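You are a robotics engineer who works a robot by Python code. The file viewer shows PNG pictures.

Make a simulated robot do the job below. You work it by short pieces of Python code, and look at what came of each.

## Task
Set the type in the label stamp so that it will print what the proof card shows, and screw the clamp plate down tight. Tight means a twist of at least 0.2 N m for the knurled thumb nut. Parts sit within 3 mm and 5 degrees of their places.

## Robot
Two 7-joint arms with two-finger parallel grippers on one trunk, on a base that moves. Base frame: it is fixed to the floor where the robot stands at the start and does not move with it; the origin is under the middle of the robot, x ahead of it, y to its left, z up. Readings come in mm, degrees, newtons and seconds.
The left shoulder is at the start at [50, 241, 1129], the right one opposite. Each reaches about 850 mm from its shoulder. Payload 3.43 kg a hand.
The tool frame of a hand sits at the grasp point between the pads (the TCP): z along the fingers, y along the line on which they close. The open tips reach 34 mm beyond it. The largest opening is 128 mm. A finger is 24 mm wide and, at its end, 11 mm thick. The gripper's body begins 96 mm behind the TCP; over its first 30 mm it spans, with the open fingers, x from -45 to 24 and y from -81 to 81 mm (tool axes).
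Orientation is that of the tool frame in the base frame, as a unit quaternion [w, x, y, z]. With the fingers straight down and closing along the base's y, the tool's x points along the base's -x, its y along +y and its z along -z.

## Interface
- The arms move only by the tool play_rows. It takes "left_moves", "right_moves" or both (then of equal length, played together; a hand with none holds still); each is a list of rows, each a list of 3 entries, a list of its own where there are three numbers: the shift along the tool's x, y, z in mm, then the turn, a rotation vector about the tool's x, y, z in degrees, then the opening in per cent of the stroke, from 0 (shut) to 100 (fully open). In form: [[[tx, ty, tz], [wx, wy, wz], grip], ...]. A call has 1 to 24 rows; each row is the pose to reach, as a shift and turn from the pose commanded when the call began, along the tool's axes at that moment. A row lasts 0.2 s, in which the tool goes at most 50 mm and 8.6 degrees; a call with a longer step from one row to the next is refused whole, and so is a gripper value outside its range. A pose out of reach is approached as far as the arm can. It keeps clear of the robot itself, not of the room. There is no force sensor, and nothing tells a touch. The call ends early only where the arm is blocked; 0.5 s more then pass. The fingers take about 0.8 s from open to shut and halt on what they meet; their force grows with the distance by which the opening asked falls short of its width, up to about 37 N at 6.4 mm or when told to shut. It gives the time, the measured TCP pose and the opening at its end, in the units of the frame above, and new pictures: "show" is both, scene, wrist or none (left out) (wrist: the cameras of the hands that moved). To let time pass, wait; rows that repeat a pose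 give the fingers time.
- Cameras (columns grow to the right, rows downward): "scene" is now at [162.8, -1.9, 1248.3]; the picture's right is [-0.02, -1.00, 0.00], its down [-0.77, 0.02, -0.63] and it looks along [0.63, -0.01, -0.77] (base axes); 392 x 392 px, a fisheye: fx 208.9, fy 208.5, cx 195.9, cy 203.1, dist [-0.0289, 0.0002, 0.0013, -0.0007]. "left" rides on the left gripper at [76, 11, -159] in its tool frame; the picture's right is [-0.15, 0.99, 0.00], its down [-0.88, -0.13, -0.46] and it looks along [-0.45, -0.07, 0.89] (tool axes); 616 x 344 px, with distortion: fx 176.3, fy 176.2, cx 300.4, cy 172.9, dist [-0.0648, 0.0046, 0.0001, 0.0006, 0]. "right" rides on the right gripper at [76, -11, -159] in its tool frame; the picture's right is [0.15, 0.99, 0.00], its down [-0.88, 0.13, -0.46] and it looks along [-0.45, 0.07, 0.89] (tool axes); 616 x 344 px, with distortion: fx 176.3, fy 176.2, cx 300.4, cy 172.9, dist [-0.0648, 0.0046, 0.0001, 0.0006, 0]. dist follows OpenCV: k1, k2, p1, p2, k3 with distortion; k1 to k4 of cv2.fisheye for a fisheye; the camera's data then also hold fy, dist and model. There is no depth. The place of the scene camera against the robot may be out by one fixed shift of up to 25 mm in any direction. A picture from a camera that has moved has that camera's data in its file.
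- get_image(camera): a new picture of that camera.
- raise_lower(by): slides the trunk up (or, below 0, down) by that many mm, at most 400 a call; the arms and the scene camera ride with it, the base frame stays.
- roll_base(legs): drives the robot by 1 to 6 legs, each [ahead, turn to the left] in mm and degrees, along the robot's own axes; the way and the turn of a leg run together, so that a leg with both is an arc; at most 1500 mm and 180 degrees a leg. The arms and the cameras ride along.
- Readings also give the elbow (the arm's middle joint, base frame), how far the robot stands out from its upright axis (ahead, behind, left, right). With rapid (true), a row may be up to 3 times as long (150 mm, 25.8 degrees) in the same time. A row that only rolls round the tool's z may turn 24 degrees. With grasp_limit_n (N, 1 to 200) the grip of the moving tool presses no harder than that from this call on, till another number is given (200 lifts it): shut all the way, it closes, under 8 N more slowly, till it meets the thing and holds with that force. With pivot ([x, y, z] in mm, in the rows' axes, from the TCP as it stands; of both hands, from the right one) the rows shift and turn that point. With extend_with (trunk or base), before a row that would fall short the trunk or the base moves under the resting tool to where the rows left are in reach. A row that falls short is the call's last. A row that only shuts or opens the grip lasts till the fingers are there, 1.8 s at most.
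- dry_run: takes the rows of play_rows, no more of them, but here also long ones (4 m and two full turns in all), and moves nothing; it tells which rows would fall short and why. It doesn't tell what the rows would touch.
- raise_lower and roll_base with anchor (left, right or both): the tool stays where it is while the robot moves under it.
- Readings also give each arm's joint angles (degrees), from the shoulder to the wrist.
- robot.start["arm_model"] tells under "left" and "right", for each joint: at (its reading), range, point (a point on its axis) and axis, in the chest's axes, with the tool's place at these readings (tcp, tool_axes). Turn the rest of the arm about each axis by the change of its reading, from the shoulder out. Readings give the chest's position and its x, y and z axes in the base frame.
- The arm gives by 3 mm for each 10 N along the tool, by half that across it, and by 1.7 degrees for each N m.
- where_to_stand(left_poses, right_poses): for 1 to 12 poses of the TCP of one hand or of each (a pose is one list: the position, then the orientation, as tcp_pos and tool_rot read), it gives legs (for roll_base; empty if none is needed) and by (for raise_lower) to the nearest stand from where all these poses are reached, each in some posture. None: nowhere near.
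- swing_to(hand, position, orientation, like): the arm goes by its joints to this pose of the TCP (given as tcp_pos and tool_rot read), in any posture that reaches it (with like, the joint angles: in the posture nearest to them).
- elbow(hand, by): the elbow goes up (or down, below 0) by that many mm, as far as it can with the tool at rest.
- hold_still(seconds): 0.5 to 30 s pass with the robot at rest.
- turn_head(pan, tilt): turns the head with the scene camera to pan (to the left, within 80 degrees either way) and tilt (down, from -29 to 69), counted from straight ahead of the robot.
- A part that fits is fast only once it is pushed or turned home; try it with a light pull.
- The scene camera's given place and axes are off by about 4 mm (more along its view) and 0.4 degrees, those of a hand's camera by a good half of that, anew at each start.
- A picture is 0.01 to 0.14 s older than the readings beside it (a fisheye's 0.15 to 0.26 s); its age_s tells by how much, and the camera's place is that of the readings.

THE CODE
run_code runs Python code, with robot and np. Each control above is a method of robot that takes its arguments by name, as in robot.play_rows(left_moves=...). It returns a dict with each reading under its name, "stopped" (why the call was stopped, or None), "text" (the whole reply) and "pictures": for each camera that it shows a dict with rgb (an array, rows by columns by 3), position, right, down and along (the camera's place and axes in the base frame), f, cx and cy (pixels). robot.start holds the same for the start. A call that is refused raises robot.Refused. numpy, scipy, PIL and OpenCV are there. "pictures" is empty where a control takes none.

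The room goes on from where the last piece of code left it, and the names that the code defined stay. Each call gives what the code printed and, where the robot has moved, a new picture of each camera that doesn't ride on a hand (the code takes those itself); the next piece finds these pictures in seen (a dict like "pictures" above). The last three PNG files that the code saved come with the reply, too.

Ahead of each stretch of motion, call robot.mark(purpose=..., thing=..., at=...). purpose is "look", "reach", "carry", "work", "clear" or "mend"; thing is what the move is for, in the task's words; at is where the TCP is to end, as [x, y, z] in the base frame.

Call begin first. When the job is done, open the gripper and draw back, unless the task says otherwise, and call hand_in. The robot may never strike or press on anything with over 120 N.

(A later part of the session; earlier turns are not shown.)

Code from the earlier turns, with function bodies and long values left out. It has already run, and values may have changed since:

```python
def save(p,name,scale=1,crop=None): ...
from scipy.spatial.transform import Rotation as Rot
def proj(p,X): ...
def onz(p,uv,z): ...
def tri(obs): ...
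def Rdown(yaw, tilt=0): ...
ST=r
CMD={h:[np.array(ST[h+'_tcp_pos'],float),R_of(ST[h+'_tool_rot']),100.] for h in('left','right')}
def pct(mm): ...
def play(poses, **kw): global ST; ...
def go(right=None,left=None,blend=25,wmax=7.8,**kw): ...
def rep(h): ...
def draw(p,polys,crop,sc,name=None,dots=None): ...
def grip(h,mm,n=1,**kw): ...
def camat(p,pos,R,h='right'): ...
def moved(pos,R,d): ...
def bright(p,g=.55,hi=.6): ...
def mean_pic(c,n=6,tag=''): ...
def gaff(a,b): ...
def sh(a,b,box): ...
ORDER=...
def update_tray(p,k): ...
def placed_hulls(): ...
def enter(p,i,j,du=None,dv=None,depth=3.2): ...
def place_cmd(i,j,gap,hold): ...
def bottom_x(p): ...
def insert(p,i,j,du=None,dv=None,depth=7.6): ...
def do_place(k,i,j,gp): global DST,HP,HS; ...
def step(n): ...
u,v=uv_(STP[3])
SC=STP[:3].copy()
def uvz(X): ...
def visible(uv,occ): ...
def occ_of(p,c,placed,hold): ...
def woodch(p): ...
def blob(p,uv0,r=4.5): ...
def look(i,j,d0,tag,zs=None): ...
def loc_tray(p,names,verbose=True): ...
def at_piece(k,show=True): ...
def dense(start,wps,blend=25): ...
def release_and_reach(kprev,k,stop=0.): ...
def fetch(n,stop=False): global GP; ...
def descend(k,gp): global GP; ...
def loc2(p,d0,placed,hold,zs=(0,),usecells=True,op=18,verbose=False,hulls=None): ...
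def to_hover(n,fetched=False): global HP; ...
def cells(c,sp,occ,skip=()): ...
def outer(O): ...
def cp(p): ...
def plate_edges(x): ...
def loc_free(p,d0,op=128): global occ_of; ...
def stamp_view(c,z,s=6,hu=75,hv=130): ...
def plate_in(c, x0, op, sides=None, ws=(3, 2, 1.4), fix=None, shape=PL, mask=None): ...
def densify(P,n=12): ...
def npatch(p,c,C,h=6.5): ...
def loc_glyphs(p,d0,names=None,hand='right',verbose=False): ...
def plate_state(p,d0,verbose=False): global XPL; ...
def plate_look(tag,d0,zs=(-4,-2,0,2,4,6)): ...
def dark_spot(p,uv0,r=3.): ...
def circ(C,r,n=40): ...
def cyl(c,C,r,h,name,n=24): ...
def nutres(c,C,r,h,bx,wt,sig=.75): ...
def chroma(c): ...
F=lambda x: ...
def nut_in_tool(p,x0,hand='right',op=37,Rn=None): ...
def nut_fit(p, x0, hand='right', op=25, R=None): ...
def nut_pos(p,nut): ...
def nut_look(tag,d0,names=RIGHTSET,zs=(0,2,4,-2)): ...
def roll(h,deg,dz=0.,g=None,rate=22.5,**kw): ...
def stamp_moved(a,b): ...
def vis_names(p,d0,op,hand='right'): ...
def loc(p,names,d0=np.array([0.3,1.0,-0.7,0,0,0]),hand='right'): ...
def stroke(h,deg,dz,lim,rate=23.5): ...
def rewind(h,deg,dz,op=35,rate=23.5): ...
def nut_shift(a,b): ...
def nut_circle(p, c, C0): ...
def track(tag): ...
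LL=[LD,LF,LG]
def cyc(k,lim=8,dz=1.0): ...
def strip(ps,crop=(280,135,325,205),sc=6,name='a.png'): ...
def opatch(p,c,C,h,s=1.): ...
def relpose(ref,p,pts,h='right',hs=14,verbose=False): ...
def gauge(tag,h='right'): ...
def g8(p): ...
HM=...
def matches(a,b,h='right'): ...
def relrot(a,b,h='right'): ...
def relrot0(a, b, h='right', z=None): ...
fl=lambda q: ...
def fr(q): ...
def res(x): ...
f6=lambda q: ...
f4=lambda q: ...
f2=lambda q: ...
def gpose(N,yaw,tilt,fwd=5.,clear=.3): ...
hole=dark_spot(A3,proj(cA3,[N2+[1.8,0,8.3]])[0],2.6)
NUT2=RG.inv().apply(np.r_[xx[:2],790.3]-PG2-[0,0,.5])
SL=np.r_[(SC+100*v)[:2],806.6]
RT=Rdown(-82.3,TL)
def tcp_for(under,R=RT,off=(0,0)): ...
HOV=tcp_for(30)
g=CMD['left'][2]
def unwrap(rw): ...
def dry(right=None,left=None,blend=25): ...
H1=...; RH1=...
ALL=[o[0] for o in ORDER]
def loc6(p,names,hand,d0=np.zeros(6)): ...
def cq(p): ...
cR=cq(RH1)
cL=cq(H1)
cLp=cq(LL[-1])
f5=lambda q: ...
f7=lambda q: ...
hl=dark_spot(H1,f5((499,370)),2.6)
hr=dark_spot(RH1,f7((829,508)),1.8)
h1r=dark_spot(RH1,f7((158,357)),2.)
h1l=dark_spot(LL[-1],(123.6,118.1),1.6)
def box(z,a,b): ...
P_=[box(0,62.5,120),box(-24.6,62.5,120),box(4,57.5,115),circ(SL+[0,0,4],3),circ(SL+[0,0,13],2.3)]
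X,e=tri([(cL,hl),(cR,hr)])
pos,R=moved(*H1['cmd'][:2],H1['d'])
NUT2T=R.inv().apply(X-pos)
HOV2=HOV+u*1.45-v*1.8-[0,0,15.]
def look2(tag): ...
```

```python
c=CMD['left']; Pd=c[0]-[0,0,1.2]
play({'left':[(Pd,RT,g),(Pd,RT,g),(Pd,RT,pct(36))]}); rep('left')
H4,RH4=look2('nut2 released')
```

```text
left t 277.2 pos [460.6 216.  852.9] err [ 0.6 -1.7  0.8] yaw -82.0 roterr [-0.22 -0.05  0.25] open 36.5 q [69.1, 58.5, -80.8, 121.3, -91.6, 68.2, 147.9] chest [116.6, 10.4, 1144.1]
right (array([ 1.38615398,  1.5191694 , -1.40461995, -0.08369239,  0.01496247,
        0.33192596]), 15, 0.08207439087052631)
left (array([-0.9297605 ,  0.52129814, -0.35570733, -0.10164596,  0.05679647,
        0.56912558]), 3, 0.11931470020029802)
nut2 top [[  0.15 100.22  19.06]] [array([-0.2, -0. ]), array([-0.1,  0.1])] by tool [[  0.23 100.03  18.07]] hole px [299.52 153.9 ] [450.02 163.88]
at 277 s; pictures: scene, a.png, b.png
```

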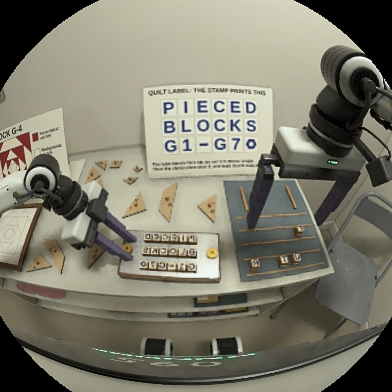

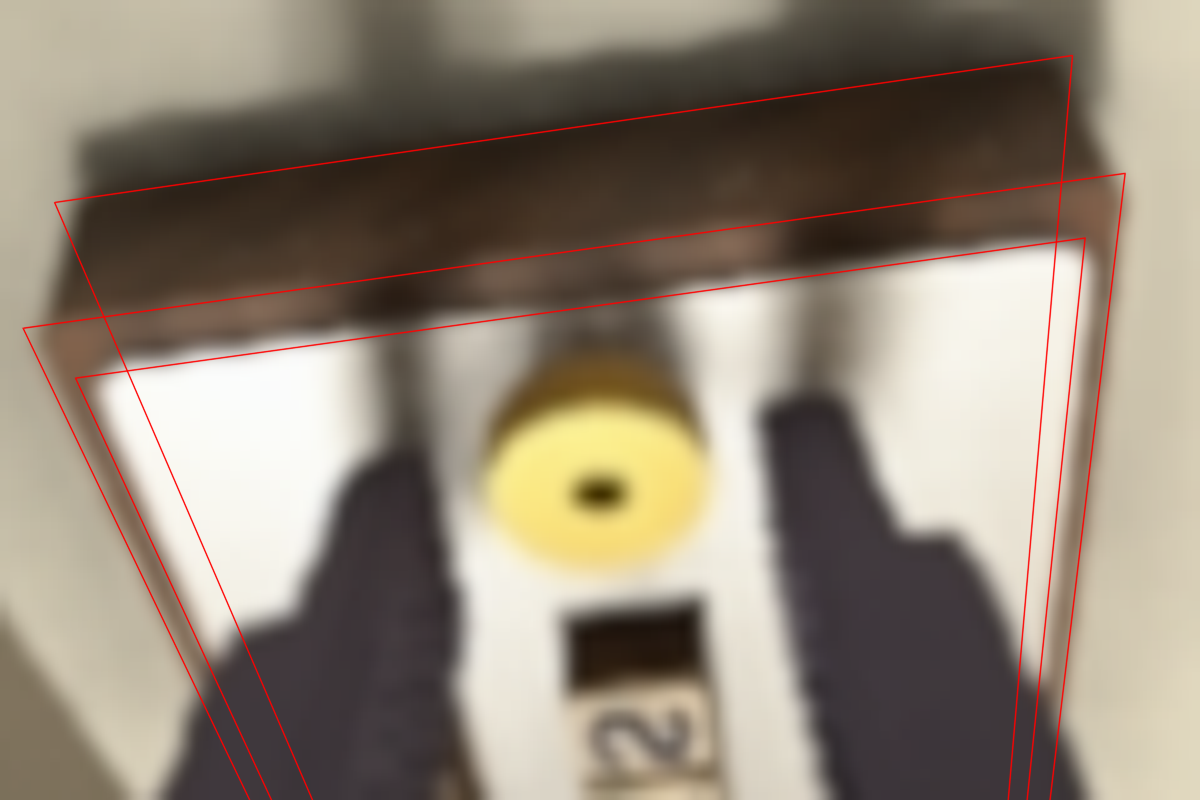

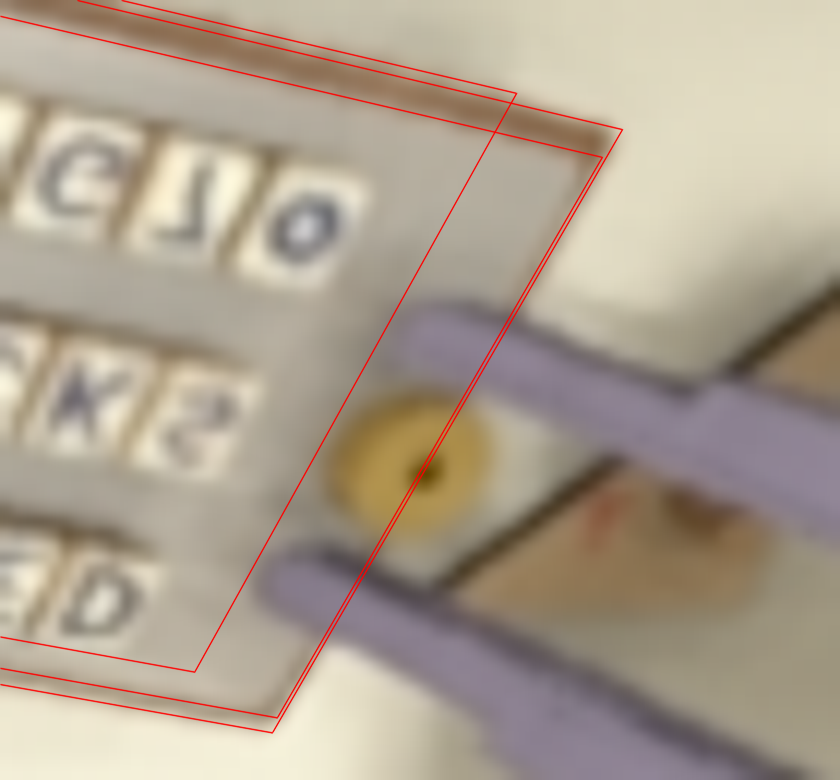

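```python
PV=np.r_[SL[:2]+[0.9,0.3],848.6]; RV=Rdown(-74)
robot.mark(purpose='reach',thing='thumb nut',at=PV.round(1).tolist())
way=[(PV,RV,pct(36),60)]; print(dry(left=way)); go(left=way); rep('left'); print([ (k,ST[k]) for k in ST if 'allow' in k])
V0=mean_pic('left',6,'v0'); RV0=mean_pic('right',8,'v0 r')
print('left',loc6(V0,['S','K','C2','D','E2','hex','7'],'left',np.array([-.9,0,-.4,0,0,0.])))
cL=cq(V0); NT=SL+[0,0,19.06]; x=nut_circle(V0,cL,NT); pos,R=moved(*V0['cmd'][:2],V0['d']); print('nut',uvz(np.r_[x[:2],NT[2]]).round(2),x[2],'tool axis',uvz(pos).round(2),'nut in tool',R.inv().apply(np.r_[x[:2],NT[2]]-pos).round(2))
c0=camat(V0,PV,RV,'left'); x=nut_circle(V0,c0,NT); print('nut in tool with z as commanded',RV.inv().apply(np.r_[x[:2],NT[2]]-PV).round(2))
save(bright(V0,.8,.9),'a.png',6,(220,90,400,230)); save(bright(RV0,.8,.9),'b.png',7,(340,95,500,200))
```

```text
(5, 'every row is in reach')
left t 278.7 pos [460.3 213.5 849.5] err [ 0.  -0.3  0.9] yaw -73.9 roterr [-0.09  0.07  0.1 ] open 36.5 q [65.6, 40.0, -74.0, 119.5, -106.3, 98.8, 172.1] chest [117.7, 10.1, 1144.1]
[("left joints allow a turn about the tool's z of", [340.0, 0.0])]
left (array([-0.21862607, -1.54680994, -1.48065739, -0.09677643,  0.0500982 ,
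        0.19702827]), 2, 0.07768841773220173)
nut [[ 0.56 99.34 19.08]] 12.640076349674326 tool axis [[ 0.51 98.67 40.54]] nut in tool [ 0.68  0.18 21.46]
nut in tool with z as commanded [-0.36 -0.57 22.94]
at 279 s; pictures: scene, a.png, b.png
```

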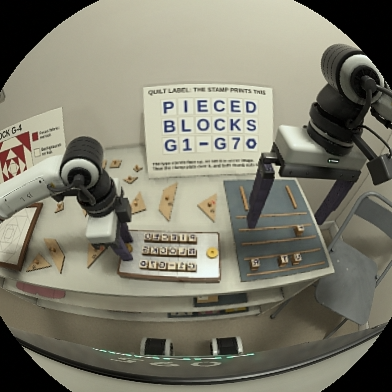

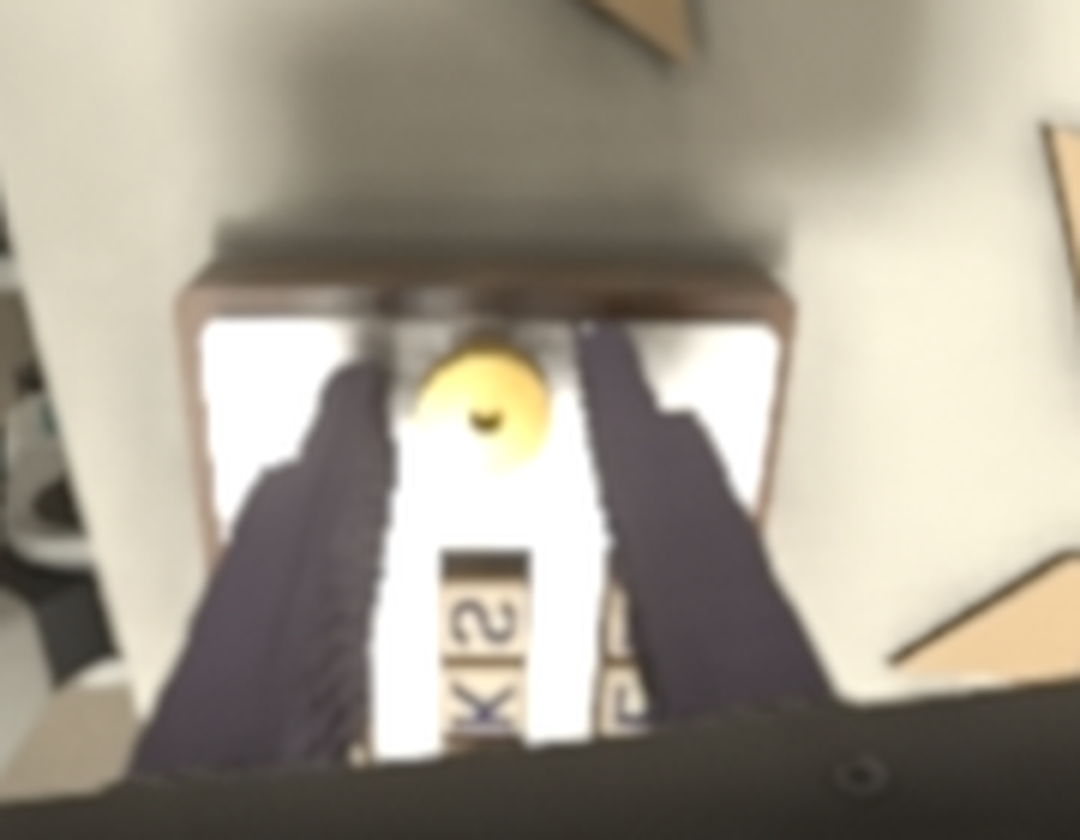

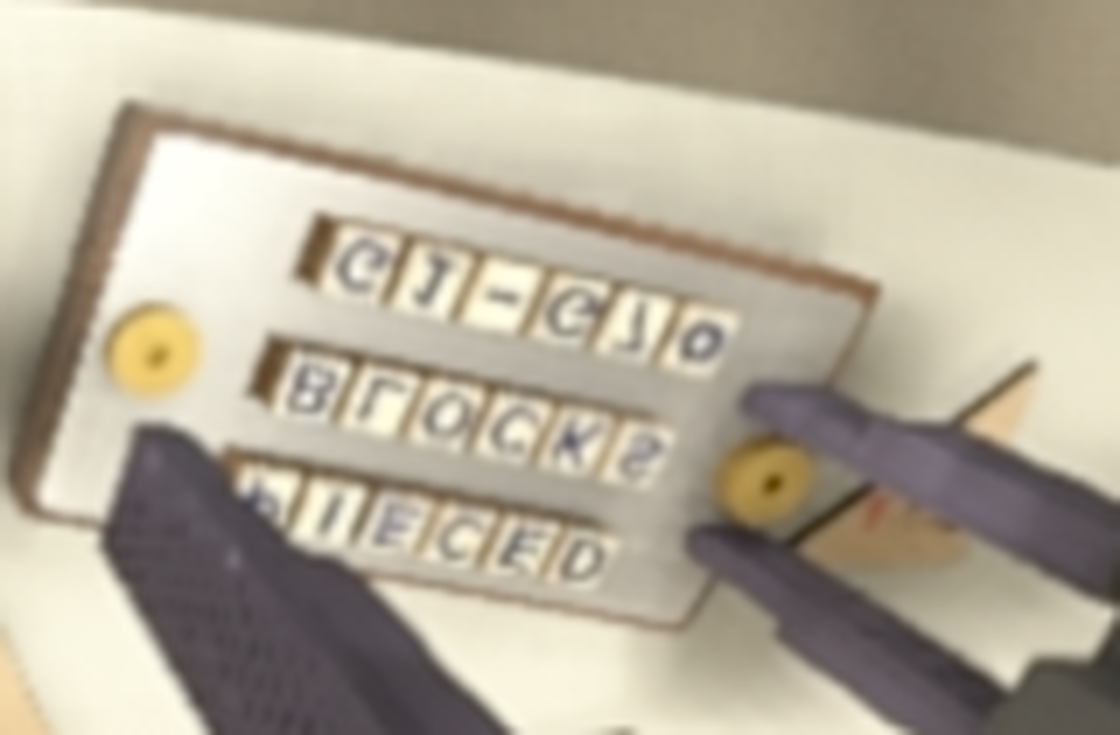

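```python
hh=dark_spot(V0,(300.5,159.),3.2); print(hh)
for q in (hh,hh-[0,.8]):
    print('nut in tool',RV.inv().apply(onz(c0,q,NT[2])[0]-PV).round(2))
draw(dict(c0,rgb=V0['rgb']),[circ(np.r_[PV[:2],NT[2]],13),circ(np.r_[PV[:2],NT[2]],3),circ(np.r_[PV[:2],NT[2]-8],13)],(275,135,325,180),18,'a.png')
```

```text
[300.67987911 159.82658802]
nut in tool [-0.13  0.43 22.94]
nut in tool [ 0.84  0.57 22.94]
at 279 s; pictures: a.png
```

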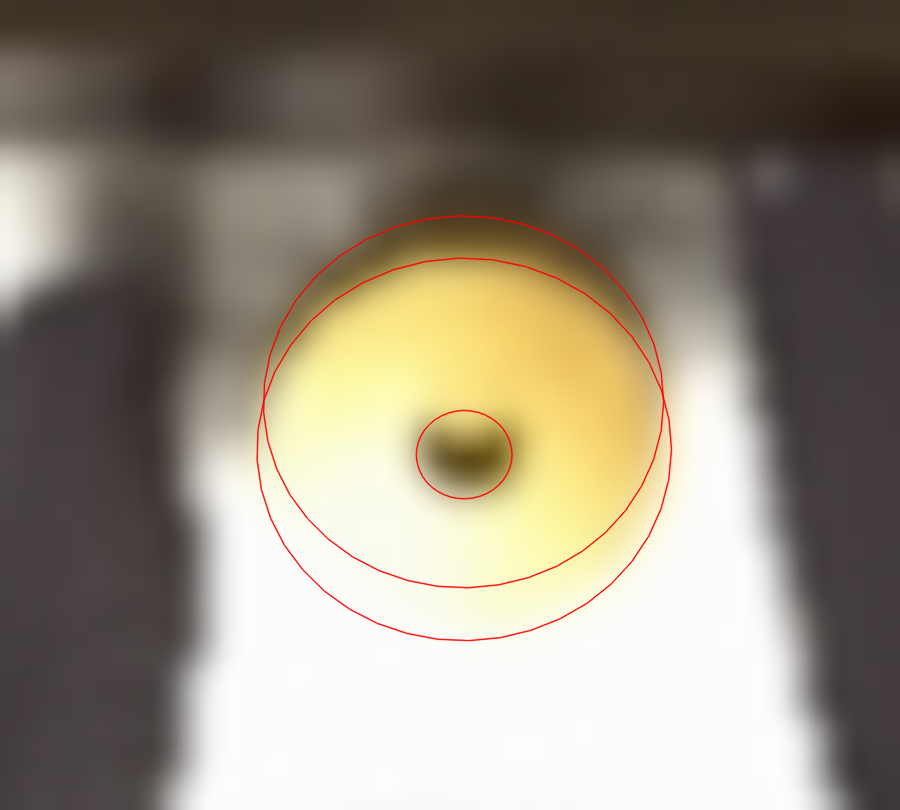

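```python
robot.mark(purpose='work',thing='thumb nut',at=(PV-[0,0,2]).round(1).tolist())
def track2(tag,lp=True):
    r=mean_pic('right',8,tag+' r'); loc6(r,[k for k in ALL if k!='P'],'right',RH1['d']); c=cq(r); hr=dark_spot(r,proj(c,[SL+[0,0,17.5]])[0],1.8)
    zs=np.arange(10,24,.05); uv=proj(c,SL+np.c_[0*zs+.1,0*zs+.15,zs]); i=np.argmin(np.linalg.norm(uv-hr,axis=1))
    mv=sh(RV0,r,(355,115,430,178))-sh(RV0,r,(200,90,330,135)); mv2=sh(RV0,r,(345,110,372,160))-sh(RV0,r,(200,90,330,135))
    l=mean_pic('left',5,tag)
    print(tag,'hole px',hr.round(2),'top z by right cam %.2f'%zs[i],'stamp moved px',mv,mv2,'d',r['d'].round(2)); return l,r
track2('w0')
stroke('left',335,2.0,15); rep('left'); E1_=mean_pic('left',5,'e1')
rewind('left',330,-2.0,36); rep('left')
W=[track2('w1')]
save(bright(W[-1][0],.8,.9),'a.png',6,(220,90,400,230)); save(bright(W[-1][1],.8,.9),'b.png',7,(340,95,500,200)); save(bright(E1_,.8,.9),'c.png',6,(220,90,400,230))
```

```text
w0 hole px [449.93 163.77] top z by right cam 19.60 stamp moved px [-0.001 -0.002] [0.003 0.   ] d [ 1.63  1.72 -0.56 -0.11  0.01  0.33]
left t 283.3 pos [460.7 213.5 847.9] err [ 0.4 -0.3  1.3] yaw -49.0 roterr [-0.05 -0.1  -0.03] open 23.4 q [83.9, 41.6, -93.8, 119.8, -97.9, 85.4, -160.1] chest [117.7, 11.2, 1137.8]
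left t 287.7 pos [460.  212.4 850.2] err [-0.3 -1.4  1.6] yaw -79.0 roterr [-0.18  0.15  0.03] open 35.5 q [67.0, 40.3, -74.8, 119.7, -105.1, 98.2, 167.4] chest [118.2, 10.6, 1138.5]
w1 hole px [449.83 163.73] top z by right cam 18.65 stamp moved px [ 0.178 -0.11 ] [ 0.145 -0.09 ] d [ 1.31  1.46 -1.17 -0.09  0.01  0.25]
at 288 s; pictures: scene, a.png, b.png, c.png
```

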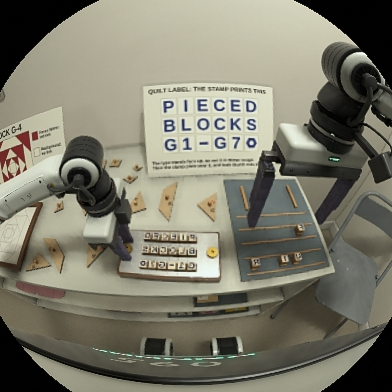

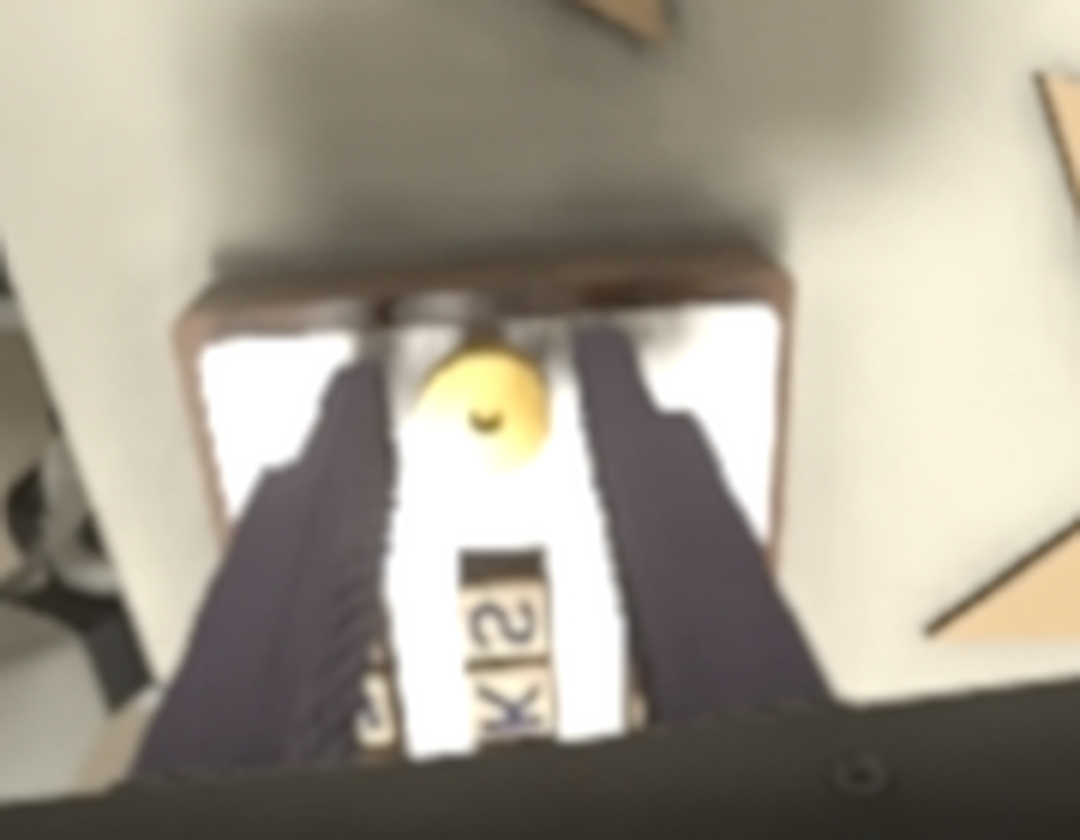

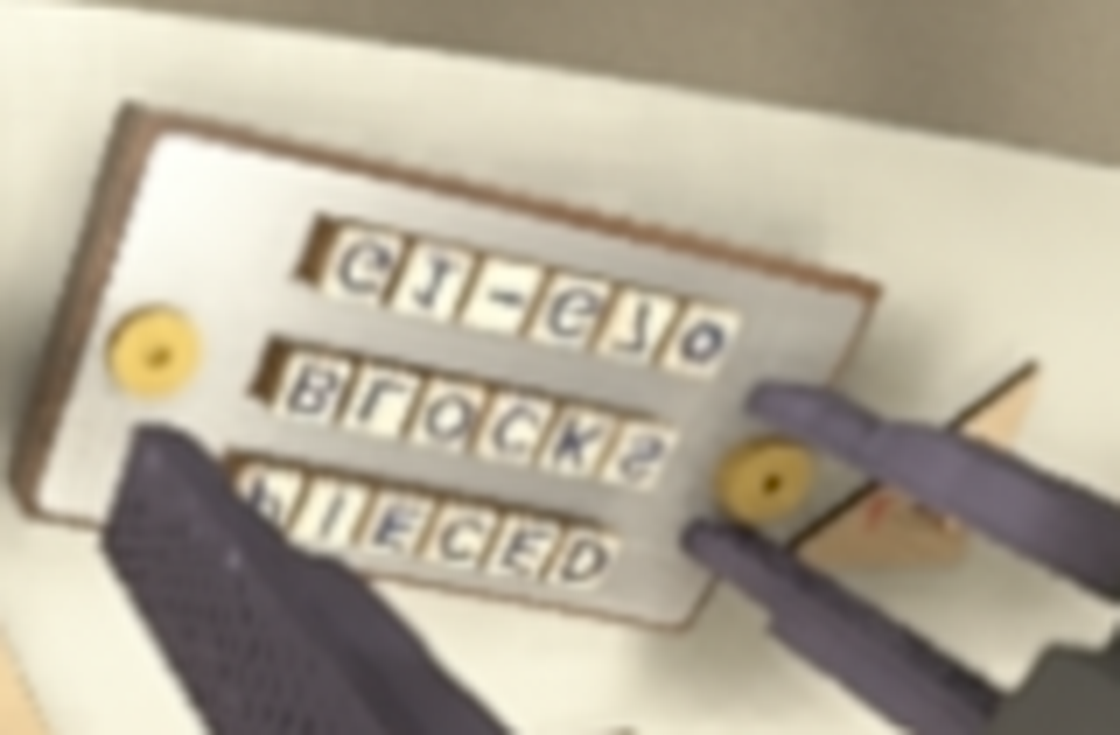

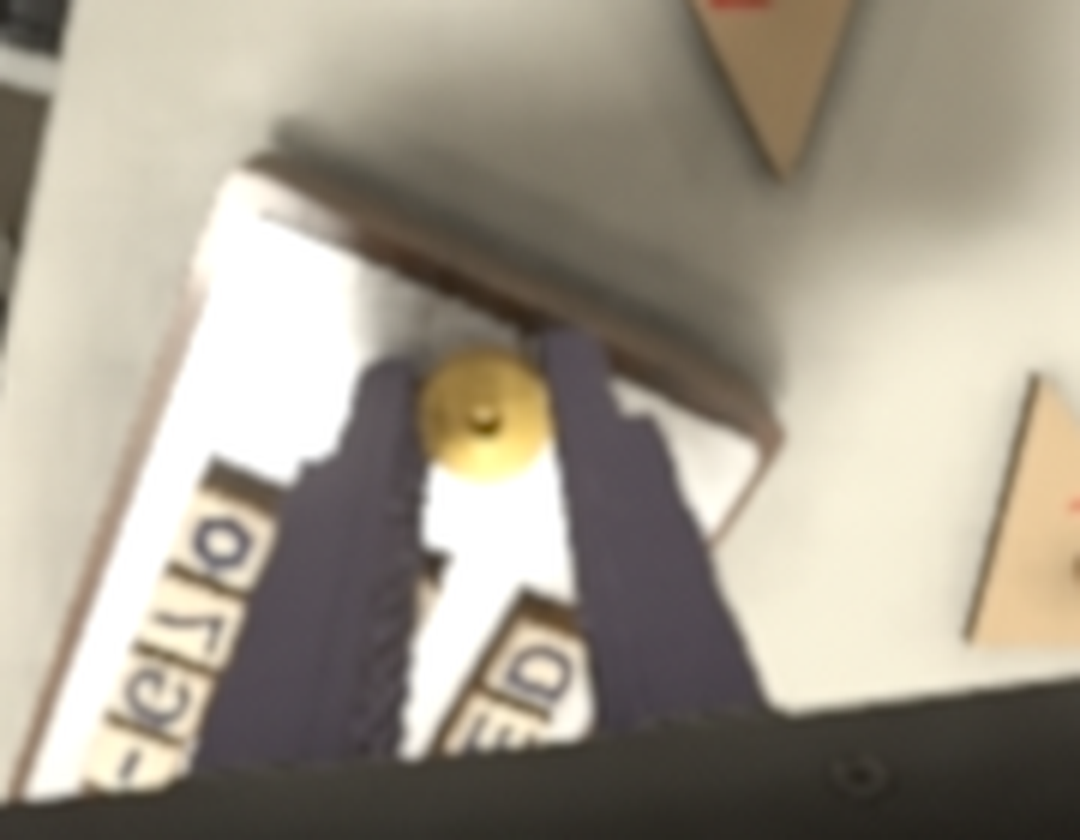

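```python
def cyc2(k,lim=8,dz=1.2):
    stroke('left',330,dz,lim); rep('left')
    r=mean_pic('right',3); mv=sh(RV0,r,(345,110,372,160))-sh(RV0,r,(200,90,330,135)); print('  stamp',mv)
    if np.abs(mv).max()>1.2: return False
    rewind('left',330,-dz,36); W.append(track2('w%d'%k)); return True
for k,lim,dz in ((2,12,1.6),(3,8,1.2),(4,8,1.2)):
    if not cyc2(k,lim,dz): break
strip([RV0]+[w[1] for w in W],(435,150,465,178),12); strip([V0]+[w[0] for w in W],(282,138,320,176),9,'b.png')
```

```text
left t 292.8 pos [459.9 212.9 847.3] err [-0.4 -0.9  0.3] yaw -49.0 roterr [-0.05 -0.1  -0.03] open 24.6 q [83.8, 41.6, -93.9, 119.8, -98.0, 85.3, -160.1] chest [116.8, 10.7, 1137.7]
  stamp [ 0.171 -0.125]
w2 hole px [449.46 163.55] top z by right cam 17.40 stamp moved px [ 0.149      -0.11499999] [ 0.14       -0.14599998] d [ 1.19  1.69 -1.66 -0.08  0.02  0.26]
left t 302.6 pos [460.5 212.7 848.4] err [ 0.2 -1.1  1. ] yaw -49.3 roterr [-0.05 -0.1  -0.29] open 25.3 q [84.1, 41.7, -94.0, 119.9, -97.8, 85.2, -160.2] chest [117.3, 10.0, 1137.6]
  stamp [ 0.227 -0.159]
w3 hole px [449.17 163.48] top z by right cam 16.50 stamp moved px [ 0.177 -0.089] [ 0.162 -0.117] d [ 1.28  1.75 -1.83 -0.09  0.02  0.26]
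left t 312.1 pos [460.5 211.9 848.5] err [ 0.2 -1.9  1.1] yaw -49.0 roterr [-0.1   0.05 -0.03] open 25.0 q [83.0, 41.6, -92.9, 119.7, -98.2, 85.9, -160.2] chest [117.2, 10.3, 1139.1]
  stamp [ 0.151 -0.127]
w4 hole px [448.56 162.93] top z by right cam 15.90 stamp moved px [ 0.10000001 -0.19299999] [ 0.039 -0.107] d [ 1.27  2.2  -0.58 -0.11  0.02  0.17]
at 316 s; pictures: scene, a.png, b.png
```

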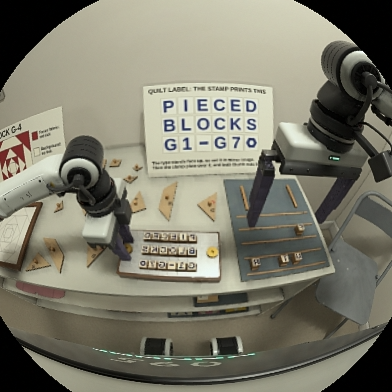

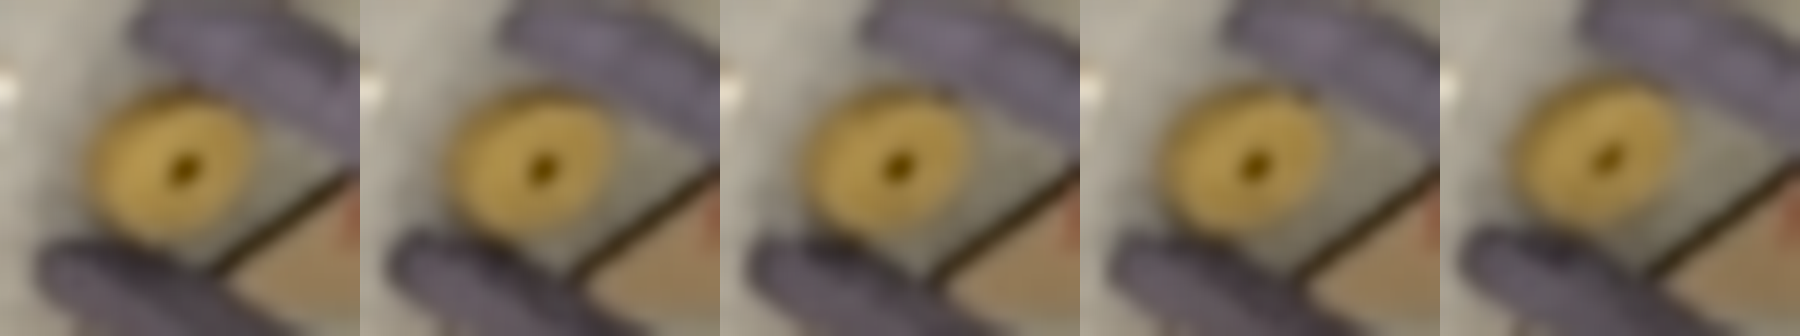

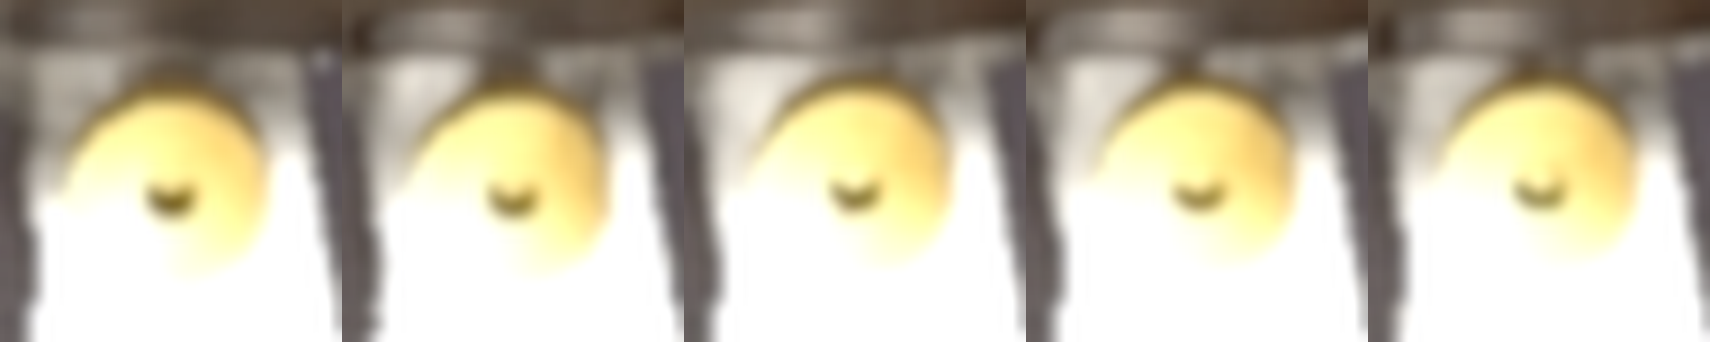

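```python
HM['left']=np.array([(95,344),(95,310),(145,250),(170,222),(232,215),(265,135),(330,135),(365,198),(435,193),(470,235),(530,300),(530,344)])
stroke('left',180,.5,8); rep('left'); K0,r=track2('w5')
def stampcheck():
    r=mean_pic('right',3); return sh(RV0,r,(345,110,372,160))-sh(RV0,r,(200,90,330,135))
c=CMD['left']; play({'left':[(c[0],c[1],0.)]+[(c[0],c[1]*Rot.from_euler('z',a,degrees=True),0.) for a in (4,9,12)]},grasp_limit_n=200); rep('left')
K1=mean_pic('left',5,'k1'); print('lag change',relrot(K0,K1,'left'),'stamp',stampcheck())
save(bright(K1,.8,.9),'a.png',2); save(bright(r,.8,.9),'b.png',7,(340,95,500,200))
```

```text
left t 320.8 pos [460.3 211.7 848.5] err [ 0.  -2.1  0.4] yaw 100.9 roterr [-0.09  0.07 -0.13] open 25.3 q [77.6, 41.6, -87.2, 119.8, -100.7, 89.8, -10.8] chest [117.3, 10.8, 1140.3]
w5 hole px [448.69 162.99] top z by right cam 15.80 stamp moved px [ 0.17400002 -0.22      ] [ 0.16200002 -0.165     ] d [ 1.37  2.27 -1.18 -0.1   0.01  0.22]
left t 321.9 pos [460.2 211.8 848.5] err [-0.1 -2.   0.4] yaw 88.9 roterr [ 0.   -0.   -0.13] open 23.7 q [78.0, 41.6, -87.6, 119.8, -100.6, 89.5, -22.7] chest [117.3, 10.9, 1140.3]
lag change (array([ 0.  ,  0.  , -0.2 ,  0.05,  0.01,  0.31]), 275, 209, 0.011) stamp [ 0.09900001 -0.12      ]
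at 322 s; pictures: scene, a.png, b.png
```

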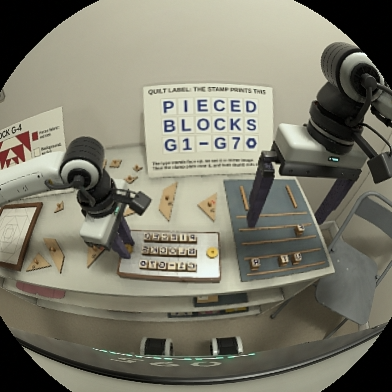

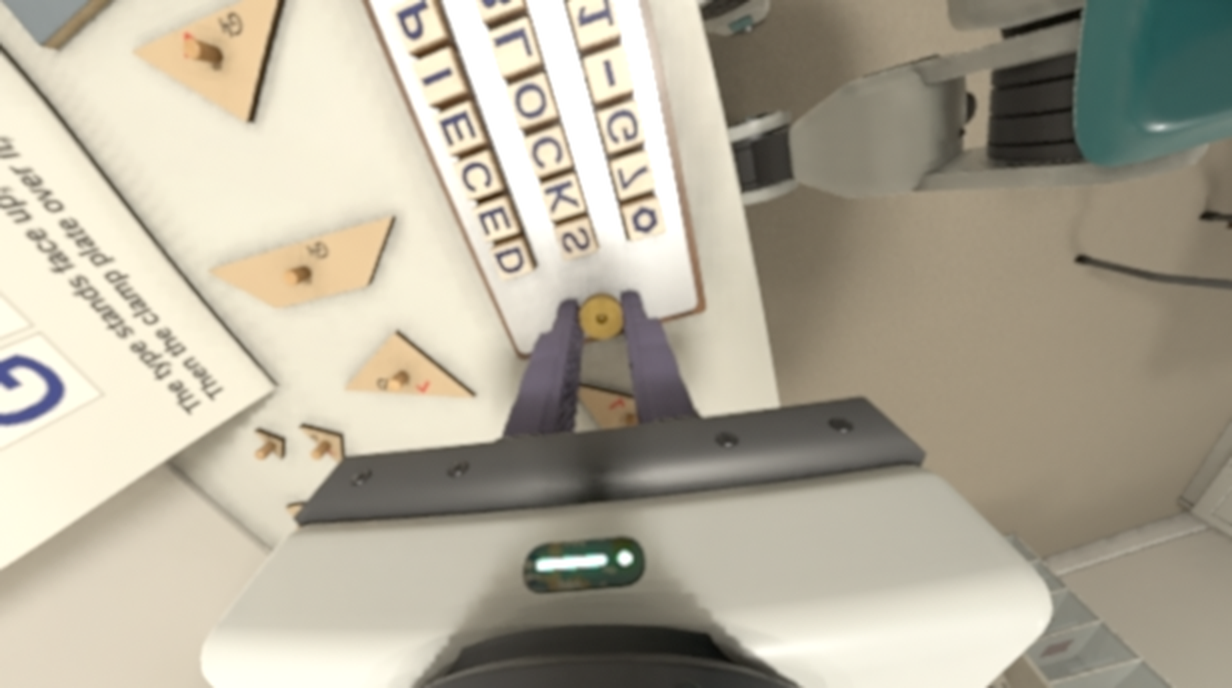

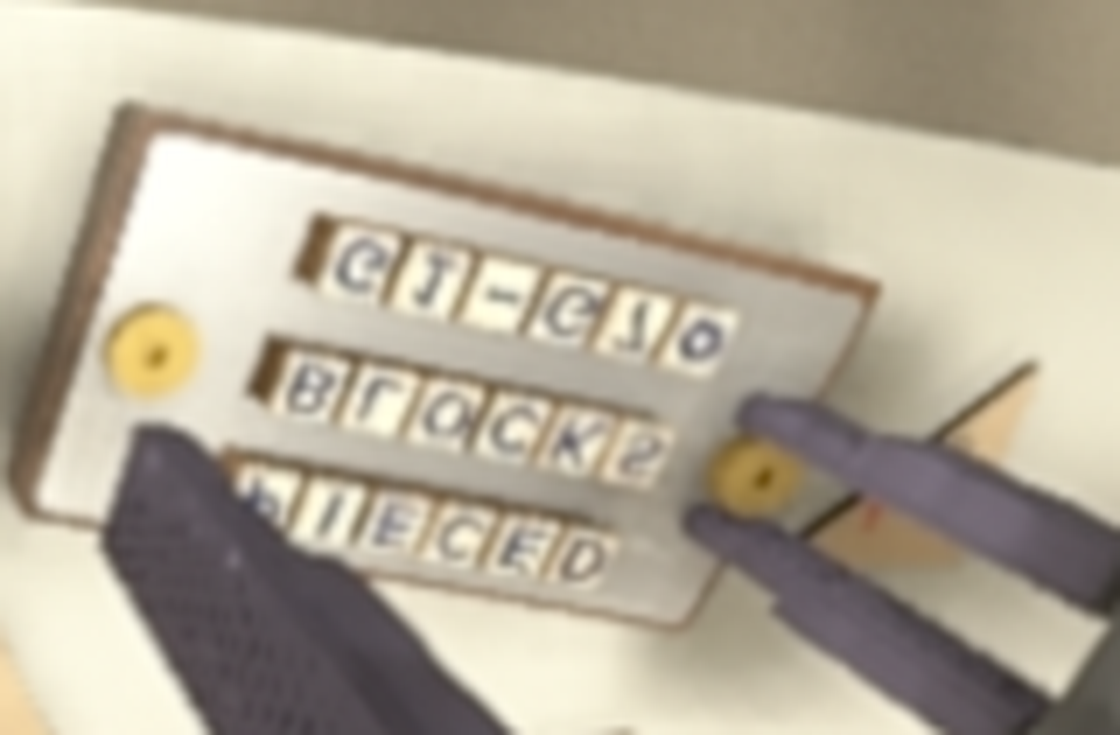

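```python
roll('left',20,rate=7.5); rep('left'); K2=mean_pic('left',5,'k2'); print('lag change',relrot(K1,K2,'left'),'stamp',stampcheck())
```

```text
left t 323.2 pos [460.2 211.9 848.5] err [-0.1 -1.9  0.4] yaw 69.2 roterr [-0.06  0.09  0.22] open 23.0 q [78.7, 41.7, -88.3, 119.8, -100.3, 89.0, -42.2] chest [117.3, 10.9, 1140.3]
lag change (array([ 0.05,  0.15,  0.11, -0.05,  0.1 ,  0.18]), 176, 133, 0.017) stamp [ 0.08500001 -0.141     ]
at 323 s; pictures: scene
```

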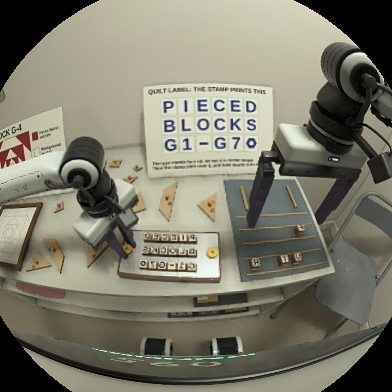

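```python
roll('left',20,rate=7.5); rep('left'); K3=mean_pic('left',5,'k3'); print('lag change',relrot(K2,K3,'left'),'stamp',stampcheck())
```

```text
left t 324.5 pos [460.3 211.9 848.5] err [ 0.  -1.9  0.4] yaw 49.5 roterr [-0.05  0.1   0.54] open 23.0 q [79.3, 41.7, -89.1, 119.8, -100.0, 88.5, -62.0] chest [117.3, 10.9, 1140.3]
lag change (array([ 0.01,  0.01,  0.06, -0.05,  0.07,  0.22]), 192, 127, 0.035) stamp [ 0.051      -0.10699999]
at 324 s; pictures: scene
```

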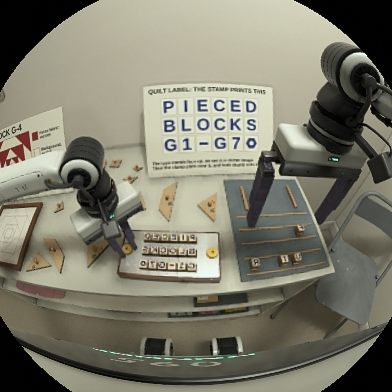

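```python
K3b=mean_pic('left',5,'k3b'); grip('left',36); rep('left'); K4=mean_pic('left',5,'k4')
print('spring-back',relrot0(K3b,K4,'left'),'stamp',stampcheck())
l,r=track2('w6'); save(bright(r,.8,.9),'b.png',7,(340,95,500,200)); save(bright(K4,.8,.9),'a.png',2)
```

```text
left t 325.2 pos [460.3 211.9 848.5] err [ 0.  -1.9  0.4] yaw 48.9 roterr [-0.15  0.06 -0.07] open 36.3 q [79.3, 41.7, -89.1, 119.8, -100.0, 88.5, -62.6] chest [117.3, 10.9, 1140.3]
spring-back (array([-0.147,  0.066, -0.124,  0.015, -0.04 , -0.603]), 266, 0.046) stamp [ 0.12400001 -0.105     ]
w6 hole px [448.51 162.87] top z by right cam 15.60 stamp moved px [ 0.13999999 -0.174     ] [ 0.11999999 -0.11300001] d [ 1.3   2.02 -0.47 -0.11  0.02  0.18]
at 325 s; pictures: scene, b.png, a.png
```

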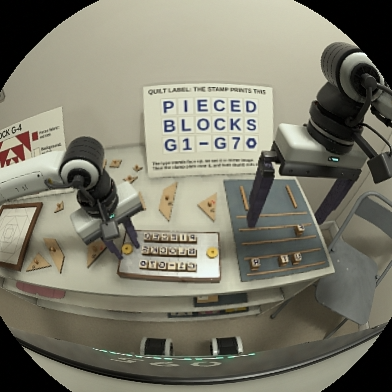

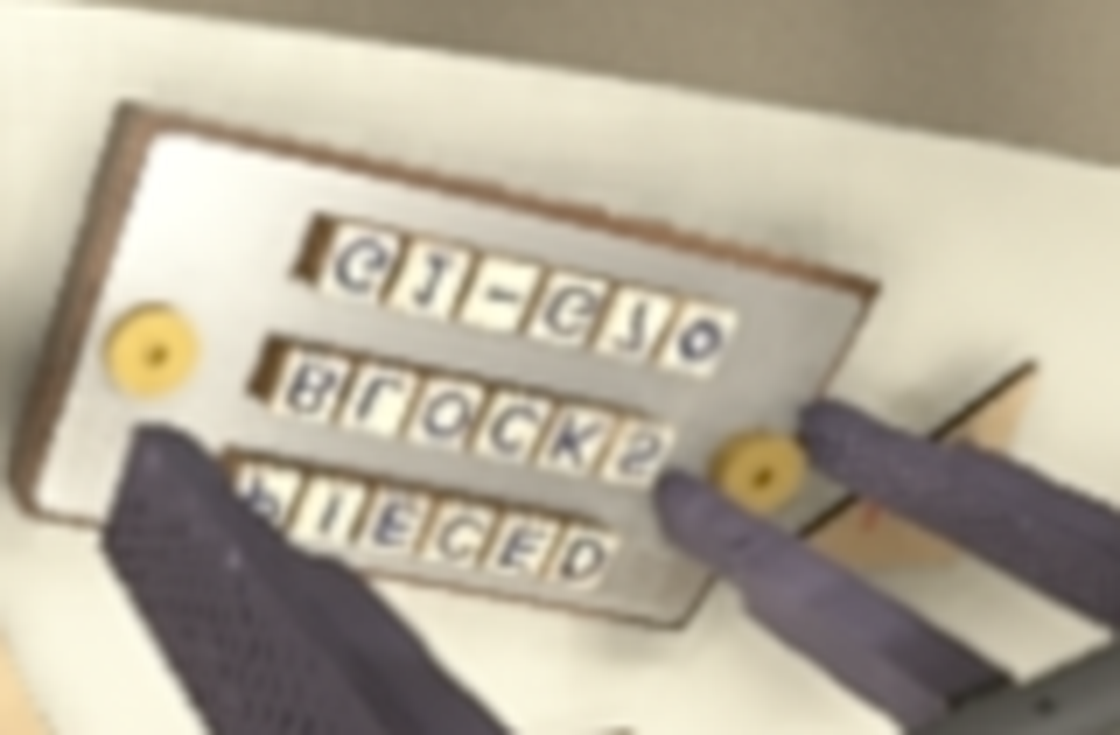

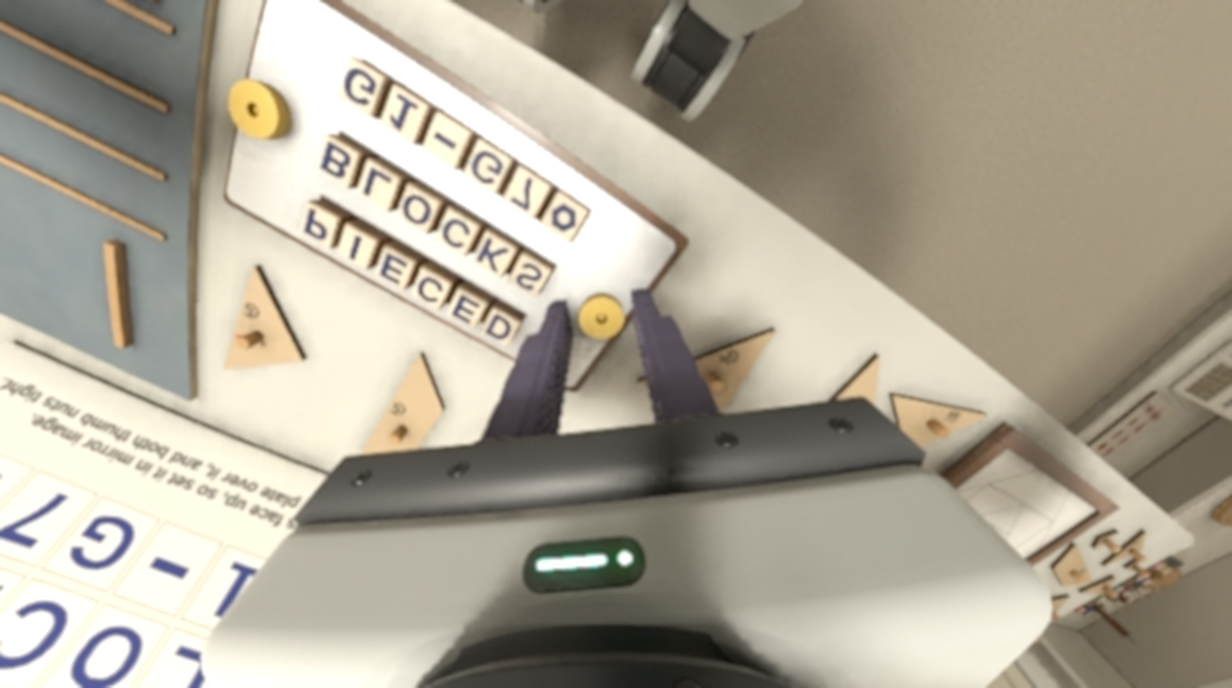

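```python
print(loc6(K4,ALL,'left',np.array([0,-1,0,0,0,0.]))); cK=cq(K4); cr_=cq(r)
SRr=np.r_[(SC-100*v)[:2],806.6]
h1=dark_spot(K4,(126.3,54.5),3.); h1r=dark_spot(r,proj(cr_,[SRr+[0,0,15]])[0],2.); X,e=tri([(cK,h1),(cr_,h1r)]); print('nut1 hole',uvz(X).round(2),e)
for z in (13,14,15,16):
    x=nut_circle(K4,cK,SRr+[0,0,z]); x2=nut_circle(r,cr_,SRr+[0,0,z]); print(z,uvz(np.r_[x[:2],0])[0,:2].round(2),x[2].round(2),uvz(np.r_[x2[:2],0])[0,:2].round(2),x2[2].round(2))
PP=[box(0,62.5,120),box(4,57.5,115),circ(SRr+[0,0,14.5],13),circ(SRr+[0,0,4],13)]
draw(dict(cK,rgb=K4['rgb']),PP,(100,25,160,85),14,'a.png'); save(K4,'b.png',14,(100,25,160,85))
```

```text
(array([-1.44826083, -0.132817  ,  0.46675019, -0.02600715,  0.0451052 ,
        0.54444423]), 18, 0.09111213926774525)
nut1 hole [[ 6.000e-02 -9.976e+01  1.563e+01]] [array([ 0., -0.]), array([-0.,  0.])]
13 [   0.71 -101.08] 13.0 [  0.52 -98.99] 13.03
14 [   0.37 -100.26] 12.94 [  0.27 -99.21] 13.06
15 [ 8.000e-02 -9.957e+01] 12.91 [ 3.000e-02 -9.963e+01] 13.03
16 [ -0.23 -98.82] 12.85 [  -0.12 -100.02] 13.12
at 325 s; pictures: a.png, b.png
```

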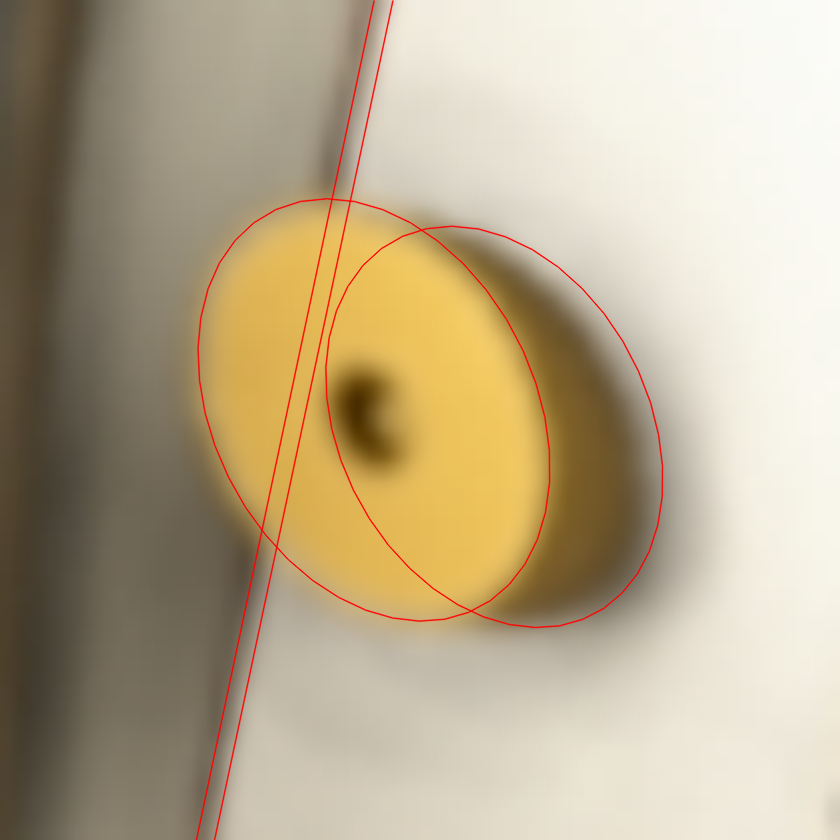

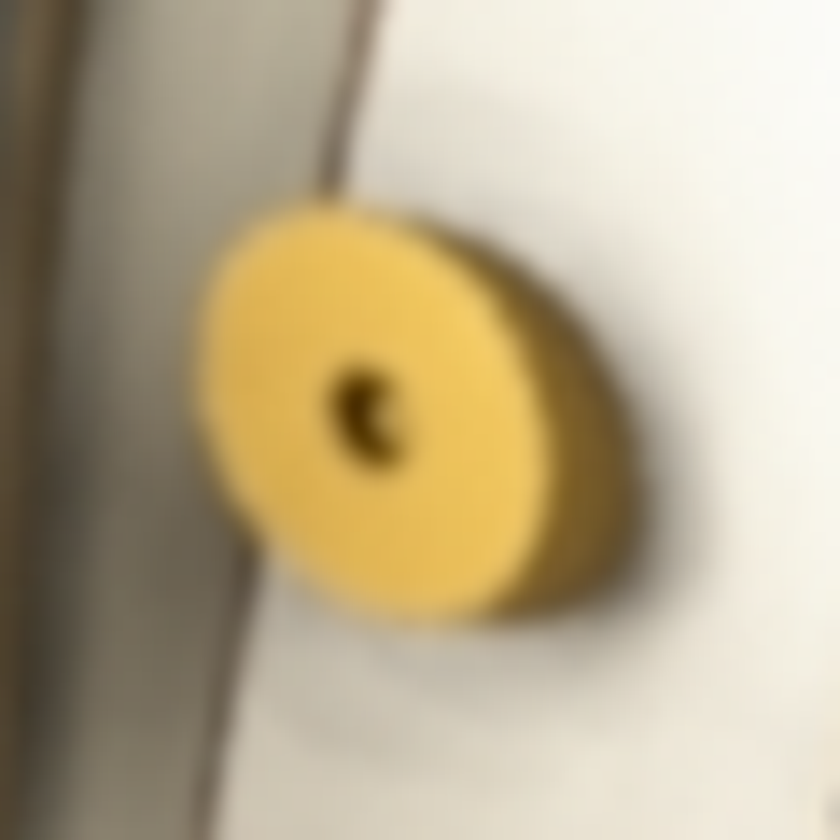

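```python
robot.mark(purpose='work',thing='thumb nut',at=CMD['left'][0].round(1).tolist())
stroke('left',26,0.,200,rate=7.5); rep('left'); K5=mean_pic('left',5,'k5'); print('lag',relrot(K4,K5,'left'),'stamp',stampcheck())
```

```text
left t 327.1 pos [460.4 211.9 848.4] err [ 0.1 -1.9  0.3] yaw 23.4 roterr [-0.02  0.11  0.43] open 23.1 q [80.1, 41.6, -90.0, 119.7, -99.6, 88.0, -88.1] chest [117.3, 10.9, 1140.3]
lag (array([ 0.09,  0.05,  0.04, -0.03,  0.09,  0.55]), 144, 95, 0.054) stamp [ 0.083      -0.15799999]
at 327 s; pictures: scene
```

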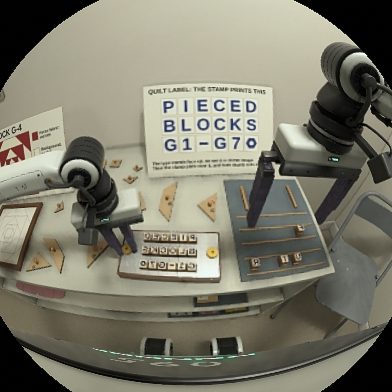

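```python
PL=np.array([470.,330.,1000.])
robot.mark(purpose='clear',thing='thumb nut',at=PL.tolist())
grip('left',37); K6=mean_pic('left',5,'k6'); sb=relrot0(K5,K6,'left'); print('spring-back',sb); rep('left')
if abs(sb[0][5])>.5:
    c=CMD['left']; way=[(c[0]+[0,0,60],c[1],pct(38),150),(PL,Rdown(9.5),100.,250)]; print(dry(left=way)); go(left=way); rep('left')
    FL=mean_pic('left',8,'final l'); FR=mean_pic('right',8,'final r'); FS=mean_pic('scene',8,'final s')
    save(FL,'a.png',2); save(bright(FR,.8,.9),'b.png',7,(330,95,490,200)); save(FS,'c.png',3)
```

```text
spring-back (array([ 0.045,  0.134, -0.066, -0.023,  0.027, -0.711]), 259, 0.064)
left t 327.8 pos [460.4 211.9 848.5] err [ 0.1 -1.9  0.4] yaw 22.7 roterr [-0.02  0.11 -0.27] open 37.3 q [80.1, 41.6, -90.0, 119.7, -99.6, 88.0, -88.6] chest [117.3, 10.9, 1140.3]
(7, 'every row is in reach')
left t 329.7 pos [ 469.6  330.1 1000.7] err [-0.4  0.1  0.7] yaw 9.6 roterr [-0.11 -0.01  0.14] open 127.7 q [94.7, 57.8, -77.5, 114.6, -80.6, 103.7, -121.9] chest [118.0, 9.8, 1141.6]
at 330 s; pictures: scene, a.png, b.png, c.png
```

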